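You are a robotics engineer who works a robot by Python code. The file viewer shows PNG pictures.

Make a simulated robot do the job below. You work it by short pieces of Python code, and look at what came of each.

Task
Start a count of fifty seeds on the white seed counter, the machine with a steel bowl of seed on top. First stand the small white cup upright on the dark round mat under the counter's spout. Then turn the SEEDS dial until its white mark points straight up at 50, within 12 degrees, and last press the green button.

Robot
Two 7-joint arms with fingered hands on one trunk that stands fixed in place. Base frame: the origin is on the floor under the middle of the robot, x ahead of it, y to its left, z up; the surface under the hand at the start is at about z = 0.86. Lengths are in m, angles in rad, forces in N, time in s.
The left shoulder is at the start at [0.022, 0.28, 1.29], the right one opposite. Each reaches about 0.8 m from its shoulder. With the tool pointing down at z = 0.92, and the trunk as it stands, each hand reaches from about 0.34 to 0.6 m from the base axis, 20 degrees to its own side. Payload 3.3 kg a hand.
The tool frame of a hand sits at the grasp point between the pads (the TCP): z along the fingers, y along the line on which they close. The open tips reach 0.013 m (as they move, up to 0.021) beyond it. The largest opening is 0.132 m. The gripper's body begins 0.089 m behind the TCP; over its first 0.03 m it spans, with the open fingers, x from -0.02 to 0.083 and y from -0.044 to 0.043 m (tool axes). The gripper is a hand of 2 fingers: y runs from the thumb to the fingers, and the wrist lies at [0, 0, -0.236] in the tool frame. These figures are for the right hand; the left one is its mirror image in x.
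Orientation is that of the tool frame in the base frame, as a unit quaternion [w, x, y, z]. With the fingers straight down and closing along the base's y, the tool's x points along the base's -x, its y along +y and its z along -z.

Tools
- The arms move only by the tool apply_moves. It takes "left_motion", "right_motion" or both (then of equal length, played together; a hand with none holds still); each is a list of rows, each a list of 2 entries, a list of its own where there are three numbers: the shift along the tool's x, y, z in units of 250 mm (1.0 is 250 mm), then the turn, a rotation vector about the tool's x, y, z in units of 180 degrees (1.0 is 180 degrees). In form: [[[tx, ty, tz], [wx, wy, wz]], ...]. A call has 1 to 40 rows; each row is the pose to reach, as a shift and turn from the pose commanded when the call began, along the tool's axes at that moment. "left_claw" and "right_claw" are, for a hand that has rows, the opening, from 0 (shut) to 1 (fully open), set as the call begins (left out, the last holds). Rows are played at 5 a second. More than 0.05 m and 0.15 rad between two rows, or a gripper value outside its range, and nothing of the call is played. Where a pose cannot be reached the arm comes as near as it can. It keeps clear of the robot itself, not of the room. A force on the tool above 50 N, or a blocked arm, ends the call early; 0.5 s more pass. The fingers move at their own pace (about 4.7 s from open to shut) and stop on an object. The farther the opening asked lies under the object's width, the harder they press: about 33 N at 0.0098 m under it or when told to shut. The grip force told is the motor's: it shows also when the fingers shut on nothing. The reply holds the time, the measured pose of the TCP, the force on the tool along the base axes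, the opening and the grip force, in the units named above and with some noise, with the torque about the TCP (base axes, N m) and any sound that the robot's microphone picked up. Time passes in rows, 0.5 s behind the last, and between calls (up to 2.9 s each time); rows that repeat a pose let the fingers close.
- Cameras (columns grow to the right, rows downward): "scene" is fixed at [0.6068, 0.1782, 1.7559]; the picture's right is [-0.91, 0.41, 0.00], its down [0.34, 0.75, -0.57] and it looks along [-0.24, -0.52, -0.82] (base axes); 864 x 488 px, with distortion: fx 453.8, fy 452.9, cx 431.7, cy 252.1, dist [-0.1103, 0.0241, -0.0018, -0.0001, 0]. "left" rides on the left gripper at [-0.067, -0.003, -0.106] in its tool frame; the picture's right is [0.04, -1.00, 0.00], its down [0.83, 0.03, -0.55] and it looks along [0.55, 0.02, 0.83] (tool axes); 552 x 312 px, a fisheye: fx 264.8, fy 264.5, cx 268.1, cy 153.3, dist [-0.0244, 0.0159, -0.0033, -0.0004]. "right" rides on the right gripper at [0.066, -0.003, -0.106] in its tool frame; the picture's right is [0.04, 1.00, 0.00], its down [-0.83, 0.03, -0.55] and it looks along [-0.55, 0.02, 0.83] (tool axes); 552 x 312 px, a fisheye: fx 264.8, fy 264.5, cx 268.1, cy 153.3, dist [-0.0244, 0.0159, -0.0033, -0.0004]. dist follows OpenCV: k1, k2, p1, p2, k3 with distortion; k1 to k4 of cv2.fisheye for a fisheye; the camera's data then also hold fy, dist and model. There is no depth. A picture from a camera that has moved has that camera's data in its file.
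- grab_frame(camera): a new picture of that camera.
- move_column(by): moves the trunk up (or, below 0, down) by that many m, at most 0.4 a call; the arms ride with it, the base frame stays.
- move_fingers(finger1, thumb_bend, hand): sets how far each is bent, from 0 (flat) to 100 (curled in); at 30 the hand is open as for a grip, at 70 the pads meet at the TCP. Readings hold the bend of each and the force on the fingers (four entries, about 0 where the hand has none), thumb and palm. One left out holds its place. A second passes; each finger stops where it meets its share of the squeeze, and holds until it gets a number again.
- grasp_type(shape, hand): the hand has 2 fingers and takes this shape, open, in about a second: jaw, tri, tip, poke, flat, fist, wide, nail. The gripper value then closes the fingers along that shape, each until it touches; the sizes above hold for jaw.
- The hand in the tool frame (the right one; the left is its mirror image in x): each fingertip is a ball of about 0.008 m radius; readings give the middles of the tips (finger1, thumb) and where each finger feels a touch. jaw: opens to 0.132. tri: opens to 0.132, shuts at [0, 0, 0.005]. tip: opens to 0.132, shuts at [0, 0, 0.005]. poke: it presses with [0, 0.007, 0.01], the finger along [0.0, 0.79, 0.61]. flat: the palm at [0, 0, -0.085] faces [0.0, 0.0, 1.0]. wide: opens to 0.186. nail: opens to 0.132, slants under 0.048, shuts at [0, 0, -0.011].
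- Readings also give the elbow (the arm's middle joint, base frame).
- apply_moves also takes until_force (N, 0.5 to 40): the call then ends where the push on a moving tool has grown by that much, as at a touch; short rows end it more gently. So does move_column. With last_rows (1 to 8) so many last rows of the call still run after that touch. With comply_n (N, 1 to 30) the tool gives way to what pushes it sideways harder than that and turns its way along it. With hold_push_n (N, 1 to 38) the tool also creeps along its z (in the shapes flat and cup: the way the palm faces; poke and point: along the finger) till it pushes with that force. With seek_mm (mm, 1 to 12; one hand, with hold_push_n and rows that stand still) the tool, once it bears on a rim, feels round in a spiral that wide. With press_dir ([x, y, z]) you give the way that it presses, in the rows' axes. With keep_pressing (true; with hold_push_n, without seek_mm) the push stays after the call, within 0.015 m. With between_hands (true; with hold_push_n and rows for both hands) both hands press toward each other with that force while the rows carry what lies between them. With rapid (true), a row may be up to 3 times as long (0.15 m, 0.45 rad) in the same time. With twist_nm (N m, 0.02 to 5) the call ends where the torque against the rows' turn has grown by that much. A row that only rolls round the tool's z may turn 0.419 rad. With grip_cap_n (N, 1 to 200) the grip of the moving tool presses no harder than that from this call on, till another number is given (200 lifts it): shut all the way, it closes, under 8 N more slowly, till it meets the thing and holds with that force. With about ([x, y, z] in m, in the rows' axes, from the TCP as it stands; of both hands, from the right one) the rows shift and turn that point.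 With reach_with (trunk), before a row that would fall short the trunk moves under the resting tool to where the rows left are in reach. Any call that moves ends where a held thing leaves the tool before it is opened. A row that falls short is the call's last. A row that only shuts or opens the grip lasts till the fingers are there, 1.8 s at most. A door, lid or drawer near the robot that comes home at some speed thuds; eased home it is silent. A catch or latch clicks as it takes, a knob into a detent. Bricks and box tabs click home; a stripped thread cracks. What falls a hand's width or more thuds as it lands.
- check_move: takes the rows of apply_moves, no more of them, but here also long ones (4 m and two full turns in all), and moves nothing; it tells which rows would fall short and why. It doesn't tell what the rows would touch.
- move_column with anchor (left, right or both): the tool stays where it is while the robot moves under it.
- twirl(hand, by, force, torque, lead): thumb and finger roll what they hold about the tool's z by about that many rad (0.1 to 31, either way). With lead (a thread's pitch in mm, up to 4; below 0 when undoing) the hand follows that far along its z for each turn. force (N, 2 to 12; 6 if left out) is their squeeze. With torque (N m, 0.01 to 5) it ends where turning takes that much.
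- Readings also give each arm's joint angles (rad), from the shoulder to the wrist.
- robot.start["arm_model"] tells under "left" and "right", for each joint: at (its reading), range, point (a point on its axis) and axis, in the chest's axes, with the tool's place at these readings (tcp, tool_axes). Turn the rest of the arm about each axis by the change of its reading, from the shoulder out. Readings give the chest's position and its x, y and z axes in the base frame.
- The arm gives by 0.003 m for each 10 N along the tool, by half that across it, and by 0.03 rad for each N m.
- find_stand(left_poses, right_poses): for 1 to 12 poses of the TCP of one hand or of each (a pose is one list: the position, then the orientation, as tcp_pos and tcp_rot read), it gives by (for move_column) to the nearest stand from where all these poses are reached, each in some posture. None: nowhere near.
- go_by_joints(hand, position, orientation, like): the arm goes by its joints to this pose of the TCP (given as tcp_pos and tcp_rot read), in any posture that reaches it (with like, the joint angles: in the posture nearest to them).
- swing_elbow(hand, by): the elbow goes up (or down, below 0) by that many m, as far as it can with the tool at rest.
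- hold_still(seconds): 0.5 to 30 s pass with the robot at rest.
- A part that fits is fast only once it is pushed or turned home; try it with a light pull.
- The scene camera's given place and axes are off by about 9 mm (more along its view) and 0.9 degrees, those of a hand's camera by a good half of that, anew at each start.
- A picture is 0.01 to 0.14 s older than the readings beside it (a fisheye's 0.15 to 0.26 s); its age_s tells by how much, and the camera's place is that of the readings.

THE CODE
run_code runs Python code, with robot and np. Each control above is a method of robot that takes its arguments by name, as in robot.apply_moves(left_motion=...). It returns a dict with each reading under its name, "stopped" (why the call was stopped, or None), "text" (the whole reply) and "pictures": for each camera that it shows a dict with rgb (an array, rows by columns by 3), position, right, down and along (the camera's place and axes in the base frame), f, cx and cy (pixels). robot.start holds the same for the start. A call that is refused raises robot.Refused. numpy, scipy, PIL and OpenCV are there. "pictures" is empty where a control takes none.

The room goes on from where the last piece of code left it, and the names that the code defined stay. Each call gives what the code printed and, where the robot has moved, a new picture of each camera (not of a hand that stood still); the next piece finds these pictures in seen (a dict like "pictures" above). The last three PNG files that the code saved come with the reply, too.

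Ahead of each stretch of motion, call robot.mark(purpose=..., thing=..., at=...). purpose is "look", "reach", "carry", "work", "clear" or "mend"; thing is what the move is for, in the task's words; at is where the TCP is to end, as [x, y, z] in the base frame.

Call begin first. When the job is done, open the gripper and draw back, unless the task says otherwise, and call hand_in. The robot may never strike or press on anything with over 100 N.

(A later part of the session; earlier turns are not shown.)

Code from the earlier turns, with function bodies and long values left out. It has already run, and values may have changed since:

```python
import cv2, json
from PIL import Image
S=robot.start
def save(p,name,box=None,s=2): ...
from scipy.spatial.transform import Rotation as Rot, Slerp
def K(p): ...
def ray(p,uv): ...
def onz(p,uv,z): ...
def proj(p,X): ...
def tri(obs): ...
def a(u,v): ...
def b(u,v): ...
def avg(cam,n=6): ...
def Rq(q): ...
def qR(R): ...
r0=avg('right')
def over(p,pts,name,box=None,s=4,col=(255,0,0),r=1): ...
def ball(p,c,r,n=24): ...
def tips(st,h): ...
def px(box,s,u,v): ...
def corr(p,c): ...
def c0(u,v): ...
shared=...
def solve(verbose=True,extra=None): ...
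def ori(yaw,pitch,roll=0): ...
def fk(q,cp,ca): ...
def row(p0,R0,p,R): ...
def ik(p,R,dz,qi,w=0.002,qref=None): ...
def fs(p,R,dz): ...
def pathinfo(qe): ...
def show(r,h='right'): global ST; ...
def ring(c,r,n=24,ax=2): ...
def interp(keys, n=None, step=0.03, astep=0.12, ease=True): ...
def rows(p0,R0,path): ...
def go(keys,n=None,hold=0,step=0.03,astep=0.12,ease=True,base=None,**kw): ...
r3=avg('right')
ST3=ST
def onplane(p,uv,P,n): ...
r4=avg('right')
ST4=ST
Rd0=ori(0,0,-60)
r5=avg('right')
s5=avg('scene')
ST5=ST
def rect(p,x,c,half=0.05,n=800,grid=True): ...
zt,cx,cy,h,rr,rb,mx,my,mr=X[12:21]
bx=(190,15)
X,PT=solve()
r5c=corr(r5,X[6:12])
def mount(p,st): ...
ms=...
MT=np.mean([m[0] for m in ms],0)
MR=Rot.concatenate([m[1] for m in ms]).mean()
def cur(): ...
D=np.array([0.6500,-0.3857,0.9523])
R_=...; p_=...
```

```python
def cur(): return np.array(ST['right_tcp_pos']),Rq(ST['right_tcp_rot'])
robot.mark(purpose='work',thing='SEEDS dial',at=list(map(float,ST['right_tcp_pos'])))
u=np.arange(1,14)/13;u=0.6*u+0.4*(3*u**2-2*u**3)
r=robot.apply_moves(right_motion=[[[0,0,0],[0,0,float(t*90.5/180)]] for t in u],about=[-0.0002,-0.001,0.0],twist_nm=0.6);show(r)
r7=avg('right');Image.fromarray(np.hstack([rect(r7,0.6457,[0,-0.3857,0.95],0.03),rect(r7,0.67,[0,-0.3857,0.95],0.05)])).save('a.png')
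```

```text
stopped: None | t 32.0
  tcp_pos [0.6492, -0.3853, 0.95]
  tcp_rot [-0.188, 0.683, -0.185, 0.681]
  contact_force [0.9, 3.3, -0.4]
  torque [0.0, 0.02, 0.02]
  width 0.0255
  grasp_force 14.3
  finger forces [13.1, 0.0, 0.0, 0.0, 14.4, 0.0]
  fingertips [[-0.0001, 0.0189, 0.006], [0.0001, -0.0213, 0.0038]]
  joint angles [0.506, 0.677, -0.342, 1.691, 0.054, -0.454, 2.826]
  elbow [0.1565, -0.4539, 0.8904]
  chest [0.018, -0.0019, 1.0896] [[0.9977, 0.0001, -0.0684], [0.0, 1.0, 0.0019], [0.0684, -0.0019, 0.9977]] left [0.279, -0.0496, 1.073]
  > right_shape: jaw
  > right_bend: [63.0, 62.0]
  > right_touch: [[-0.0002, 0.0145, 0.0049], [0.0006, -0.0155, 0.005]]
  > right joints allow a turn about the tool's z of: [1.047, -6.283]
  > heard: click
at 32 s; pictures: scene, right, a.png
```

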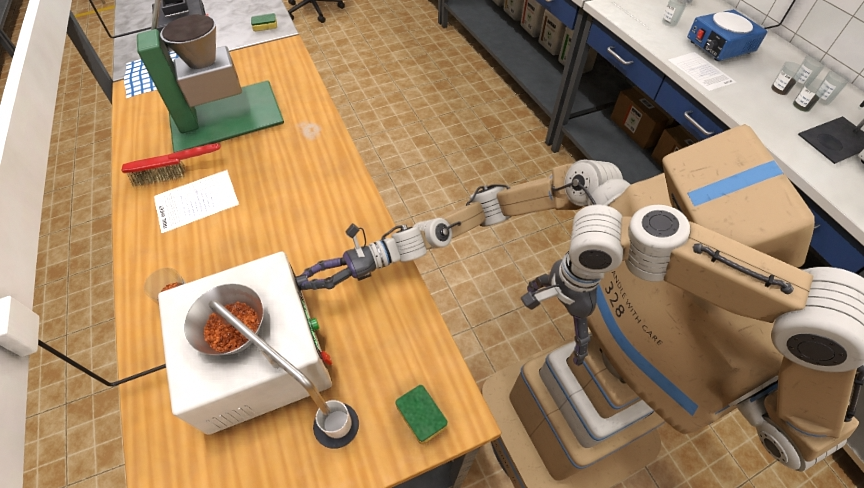

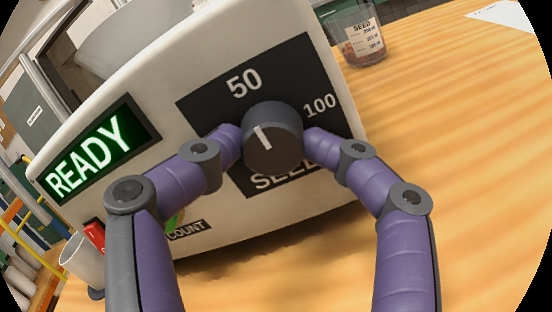

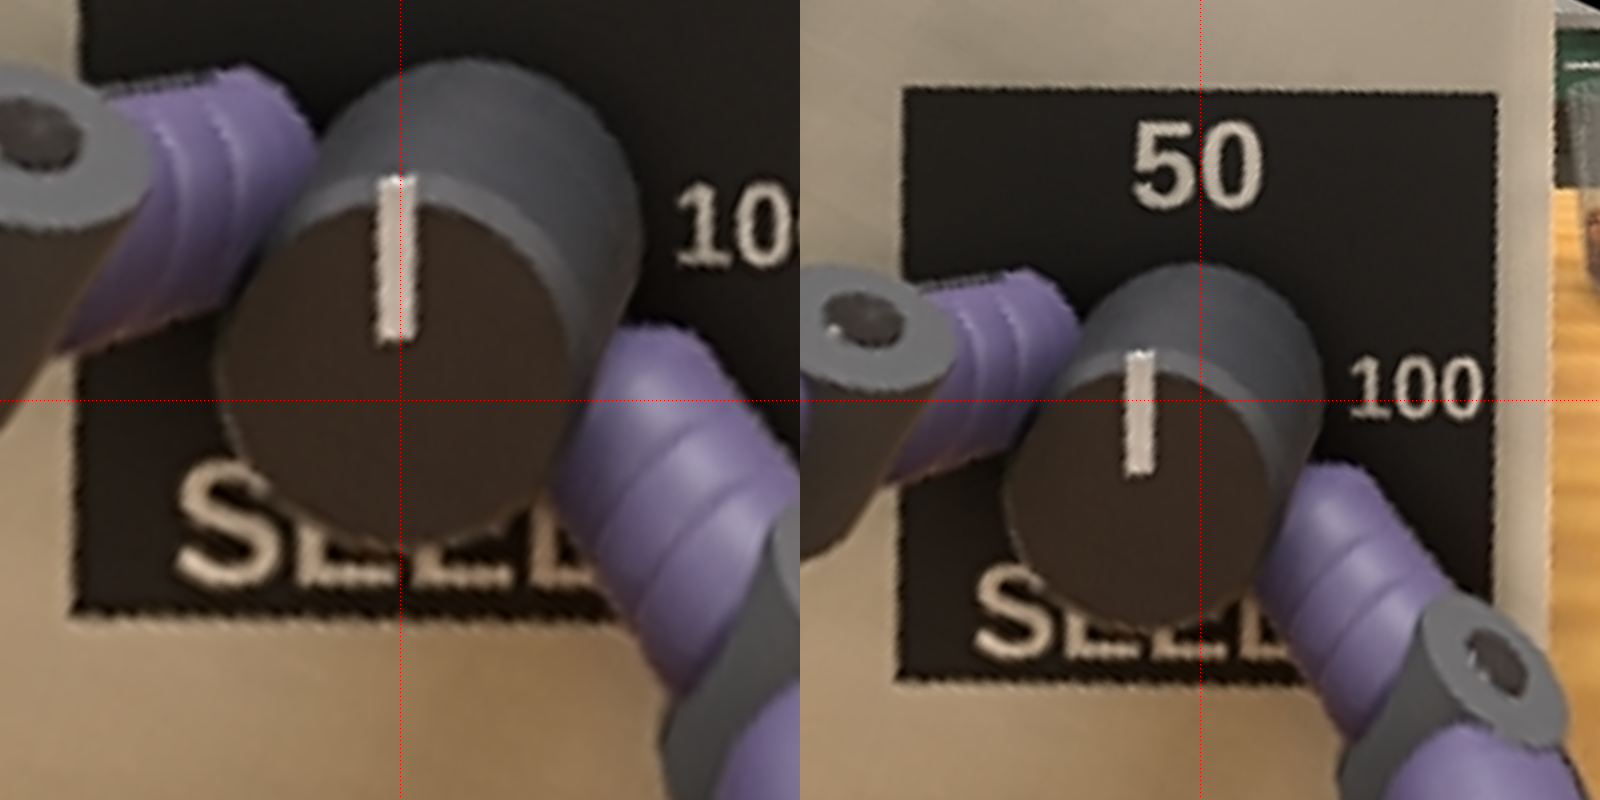

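```python
p_,R_=cur()
robot.mark(purpose='clear',thing='SEEDS dial',at=(p_+[-0.028,0,0]).tolist())
r=robot.apply_moves(right_motion=[[[0,0,0],[0,0,0]]]*3+[[[0,0,-d/0.25],[0,0,0]] for d in (0.006,0.018,0.028)],right_claw=0.32);show(r)
Rb=ori(0,10,0);Bp=np.array([0.629,-0.2895,0.9312])
if r['stopped'] is None:
    robot.mark(purpose='reach',thing='green button',at=Bp.tolist())
    r=go([([0.616,-0.35,0.943],ori(0,4,19)),([0.619,-0.305,0.934],ori(0,9,4)),(Bp,Rb)],n=7,right_claw=0.0)
    r8=avg('right');r8c=corr(r8,X[6:12])
    Image.fromarray(np.hstack([rect(r8,0.6567,[0,-0.2895,0.9303],0.03),rect(r8,0.6457,[0,-0.3857,0.95],0.03)])).save('a.png')
    print(tips(ST,'right'))
```

```text
stopped: None | t 34.2
  tcp_pos [0.6217, -0.3859, 0.9498]
  tcp_rot [-0.187, 0.683, -0.186, 0.681]
  contact_force [-0.1, 0.1, -0.9]
  torque [-0.01, -0.01, -0.02]
  width 0.0429
  grasp_force 0.0
  finger forces [0.1, 0.1, 0.0, 0.1, 0.0, 0.1]
  fingertips [[0.0008, 0.0289, 0.0054], [-0.0002, -0.0299, 0.0052]]
  joint angles [0.384, 0.672, -0.234, 1.82, 0.031, -0.494, 2.794]
  elbow [0.1353, -0.4561, 0.8783]
  chest [0.0177, -0.0022, 1.089] [[0.9977, 0.0002, -0.0683], [-0.0001, 1.0, 0.0022], [0.0683, -0.0022, 0.9977]] left [0.279, -0.0497, 1.0731]
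  > right_shape: jaw
  > right_bend: [57.0, 57.0]
  > right joints allow a turn about the tool's z of: [1.047, -6.283]
stopped: None | t 36.0
  tcp_pos [0.6279, -0.2898, 0.9303]
  tcp_rot [0.001, 0.764, -0.001, 0.645]
  contact_force [-0.3, 0.0, 0.6]
  torque [0.03, -0.03, -0.01]
  width 0.0004
  grasp_force 3.7
  finger forces [0.1, 0.0, 0.0, 0.0, 0.0, 0.0]
  fingertips [[0.0003, 0.0076, 0.0057], [-0.0003, -0.0059, 0.005]]
  joint angles [0.578, 0.565, -0.56, 1.874, 0.202, -0.857, 2.18]
  elbow [0.1787, -0.4221, 0.8789]
  chest [0.0177, -0.0022, 1.089] [[0.9976, 0.0, -0.0687], [0.0001, 1.0, 0.0017], [0.0687, -0.0017, 0.9976]] left [0.2792, -0.0497, 1.073]
  > right_shape: jaw
  > right_bend: [70.0, 70.0]
  > right joints allow a turn about the tool's z of: [1.571, -6.283]
[array([ 0.6335, -0.2974,  0.9296]), array([ 0.6328, -0.2839,  0.9292])]
at 36 s; pictures: scene, right, a.png
```

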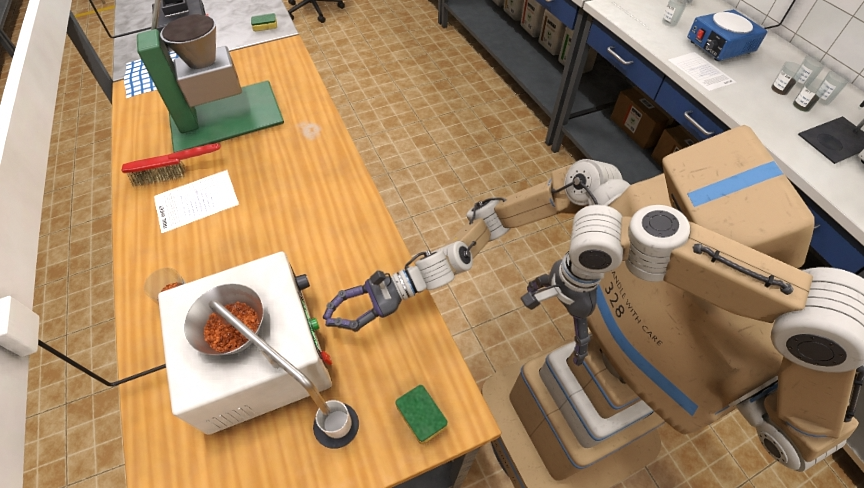

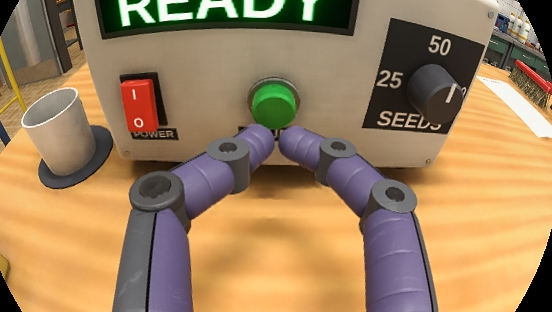

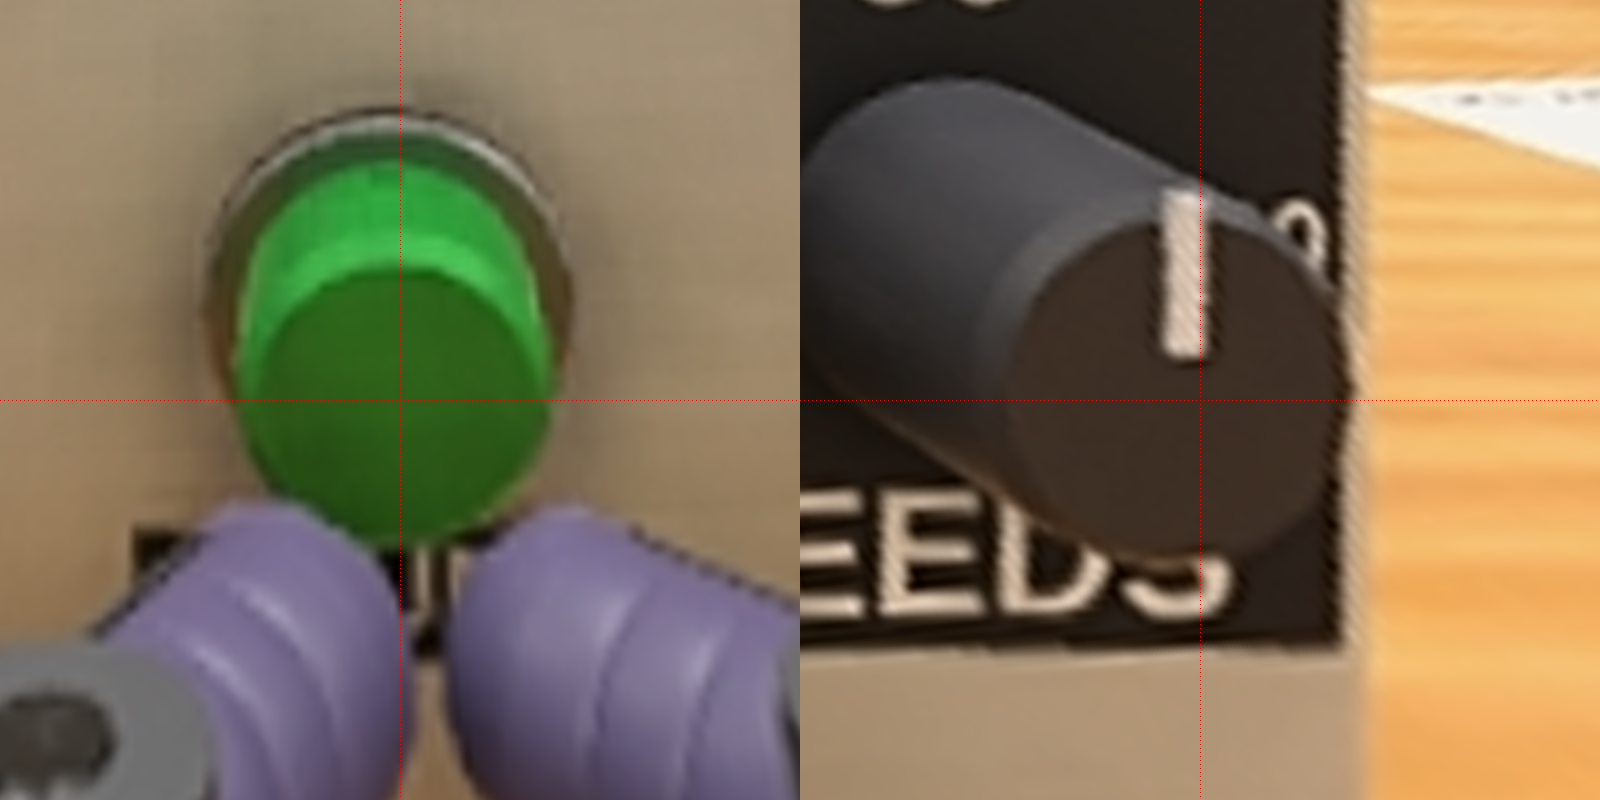

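```python
p_,R_=cur()
robot.mark(purpose='work',thing='green button',at=[0.649,-0.289,0.9308])
ds=[0.005,0.010,0.013,0.015,0.017,0.019,0.0205,0.022,0.0235,0.025,0.0265,0.028]
path=[(p_+[d,0.001*min(1,d/0.01),0.0003*min(1,d/0.01)],R_) for d in ds]
path+=[(path[-1][0]-[d,0,0],R_) for d in (0.008,0.02)]
r=robot.apply_moves(right_motion=rows(p_,R_,path),until_force=8,last_rows=2);show(r)
```

```text
stopped: None | t 39.0
  tcp_pos [0.626, -0.289, 0.9331]
  tcp_rot [0.001, 0.763, -0.001, 0.647]
  contact_force [-0.6, 0.1, -0.7]
  torque [-0.03, 0.01, 0.01]
  width 0.0004
  grasp_force 14.3
  finger forces [0.0, 0.1, 0.1, 0.0, 0.0, 0.1]
  fingertips [[0.0004, 0.0067, 0.0048], [0.0006, -0.0039, 0.0042]]
  joint angles [0.569, 0.559, -0.539, 1.887, 0.19, -0.864, 2.173]
  elbow [0.1771, -0.4211, 0.8764]
  chest [0.0174, -0.0023, 1.089] [[0.9977, 0.0002, -0.0684], [-0.0001, 1.0, 0.0018], [0.0684, -0.0018, 0.9977]] left [0.2789, -0.0497, 1.0731]
  > right_shape: jaw
  > right_bend: [71.0, 70.0]
  > right joints allow a turn about the tool's z of: [1.571, -6.283]
  > a touch in row 9; it went on from row 13
  > heard: click
at 39 s; pictures: scene
```

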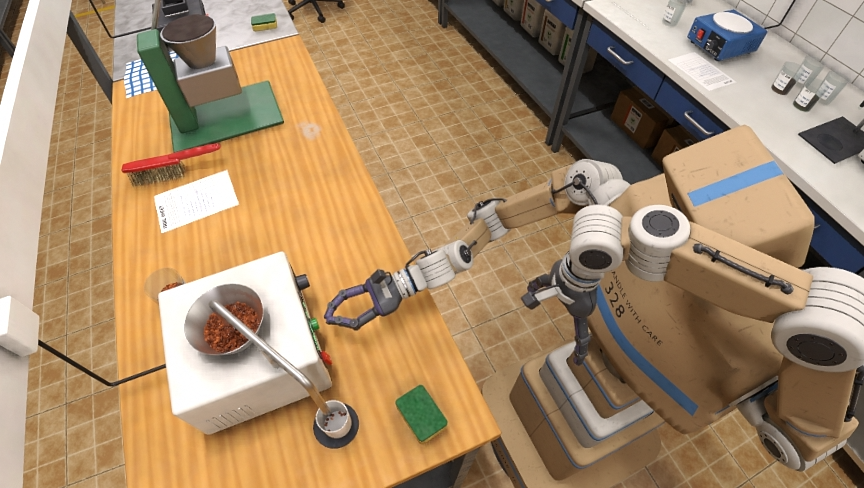

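```python
p_,R_=cur();E=np.array([0.545,-0.305,0.995])
c=robot.check_move(right_motion=[row(p_,R_,E,Rb)])['text'];print(c)
if c.startswith('every row'):
    robot.mark(purpose='clear',thing='green button',at=E.tolist())
    r=go([(E,Rb)],n=8,right_claw=1.0)
    r9=avg('right',2);s9=avg('scene',2)
    save(r9,'a.png',(90,0,450,180),4)
    Image.fromarray(np.hstack([rect(r9,0.6457,[0,-0.3857,0.95],0.04,n=720),over(s9,[],None,(295,380,375,460),9)])).save('b.png')
```

```text
every row is in reach
right fingertips at the last pose, as now bent (base frame): [[0.551, -0.313, 0.993], [0.55, -0.299, 0.993]]
stopped: None | t 44.3
  tcp_pos [0.5448, -0.3044, 0.9942]
  tcp_rot [-0.001, 0.768, 0.003, 0.641]
  contact_force [-0.5, -1.0, -0.1]
  torque [0.01, 0.03, -0.01]
  width 0.132
  grasp_force 0.0
  finger forces [0.1, 0.1, 0.0, 0.0, 0.0, 0.0]
  fingertips [[0.0001, 0.0742, 0.0061], [-0.0004, -0.0749, 0.0052]]
  joint angles [0.501, 0.719, -0.255, 2.293, -0.405, -1.141, 2.679]
  elbow [0.1489, -0.4675, 0.8957]
  chest [0.0173, -0.0024, 1.0893] [[0.9977, 0.0001, -0.0683], [0.0, 1.0, 0.0019], [0.0683, -0.0019, 0.9977]] left [0.2792, -0.0496, 1.0729]
  > right_shape: jaw
  > right_bend: [30.0, 30.0]
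  > right joints allow a turn about the tool's z of: [1.047, -6.109]
at 44 s; pictures: scene, right, a.png, b.png
```

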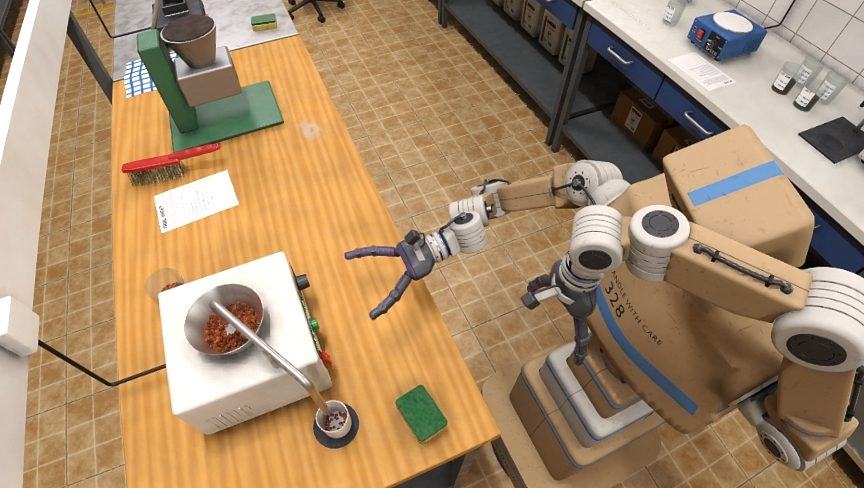

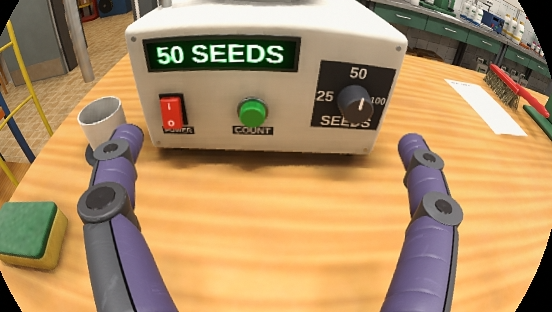

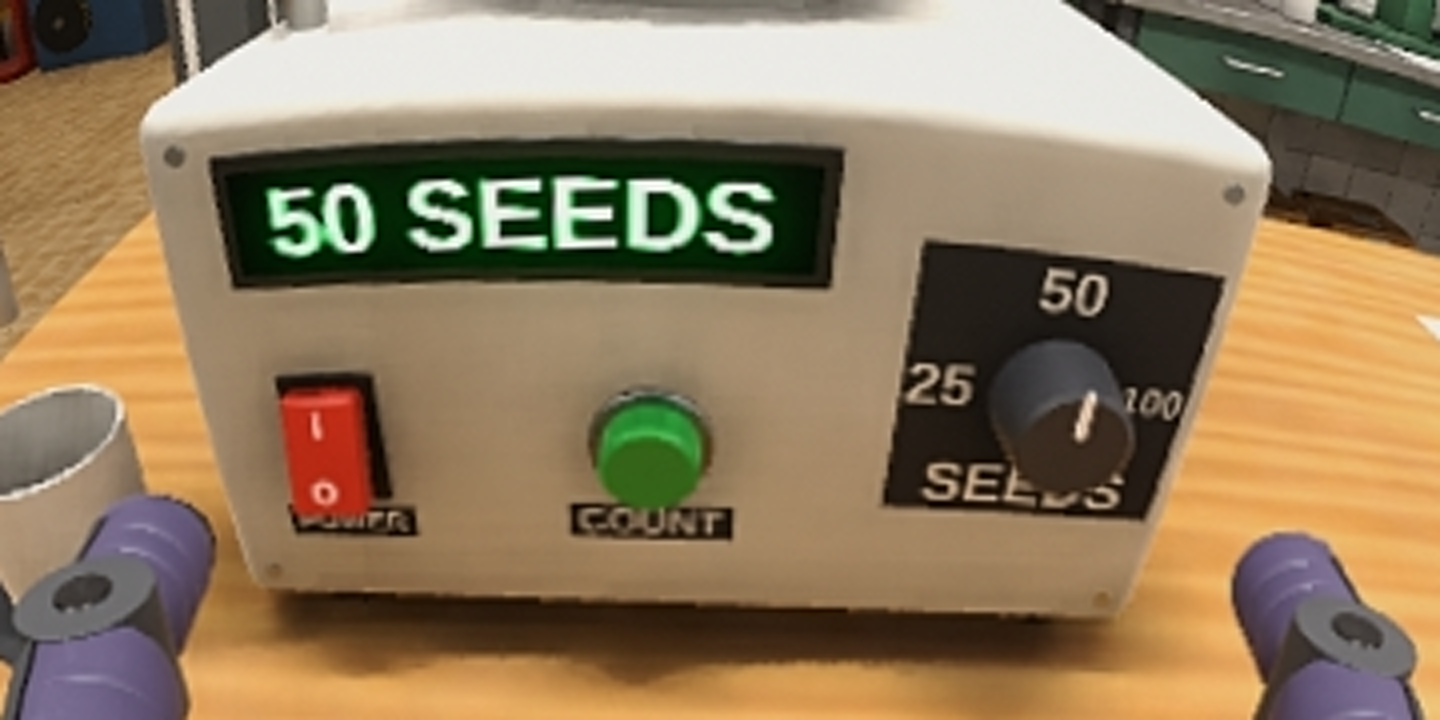

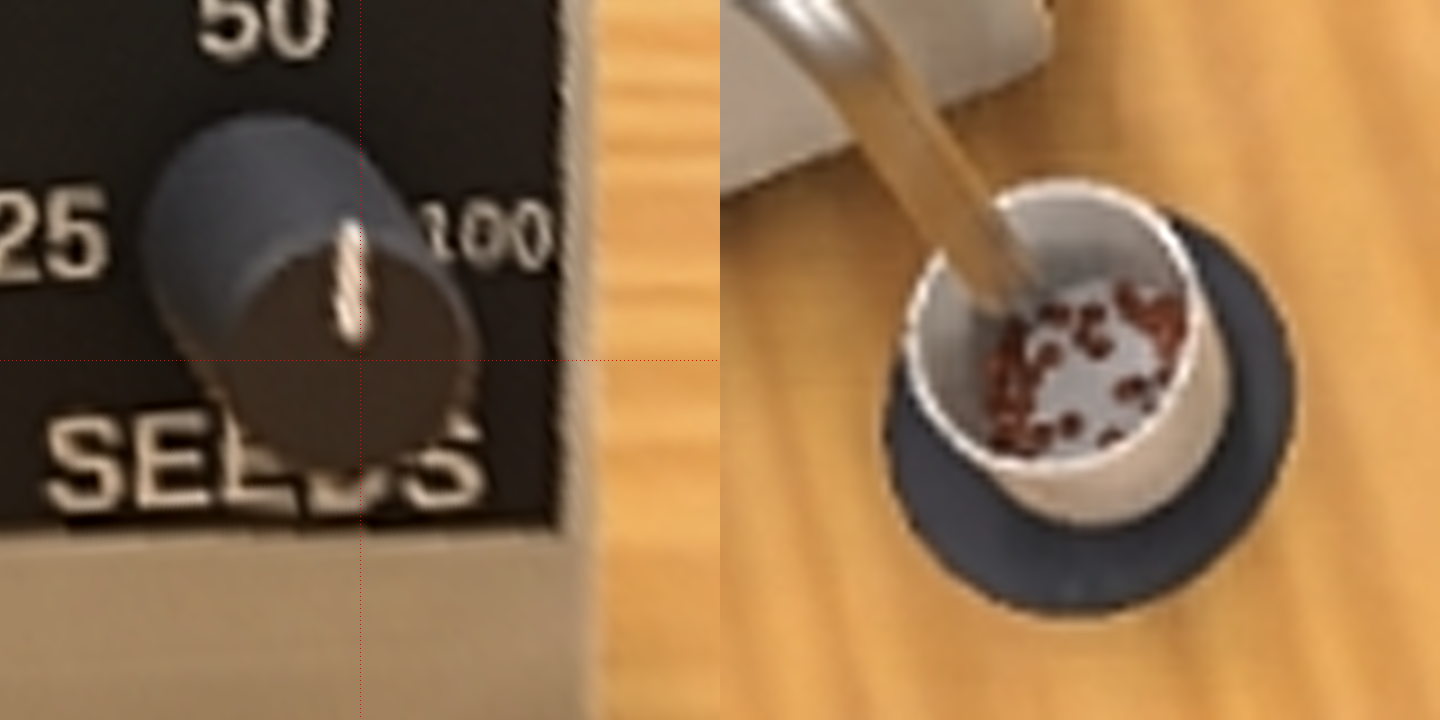

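Request:
hand_in()

```text
Handed in.
```

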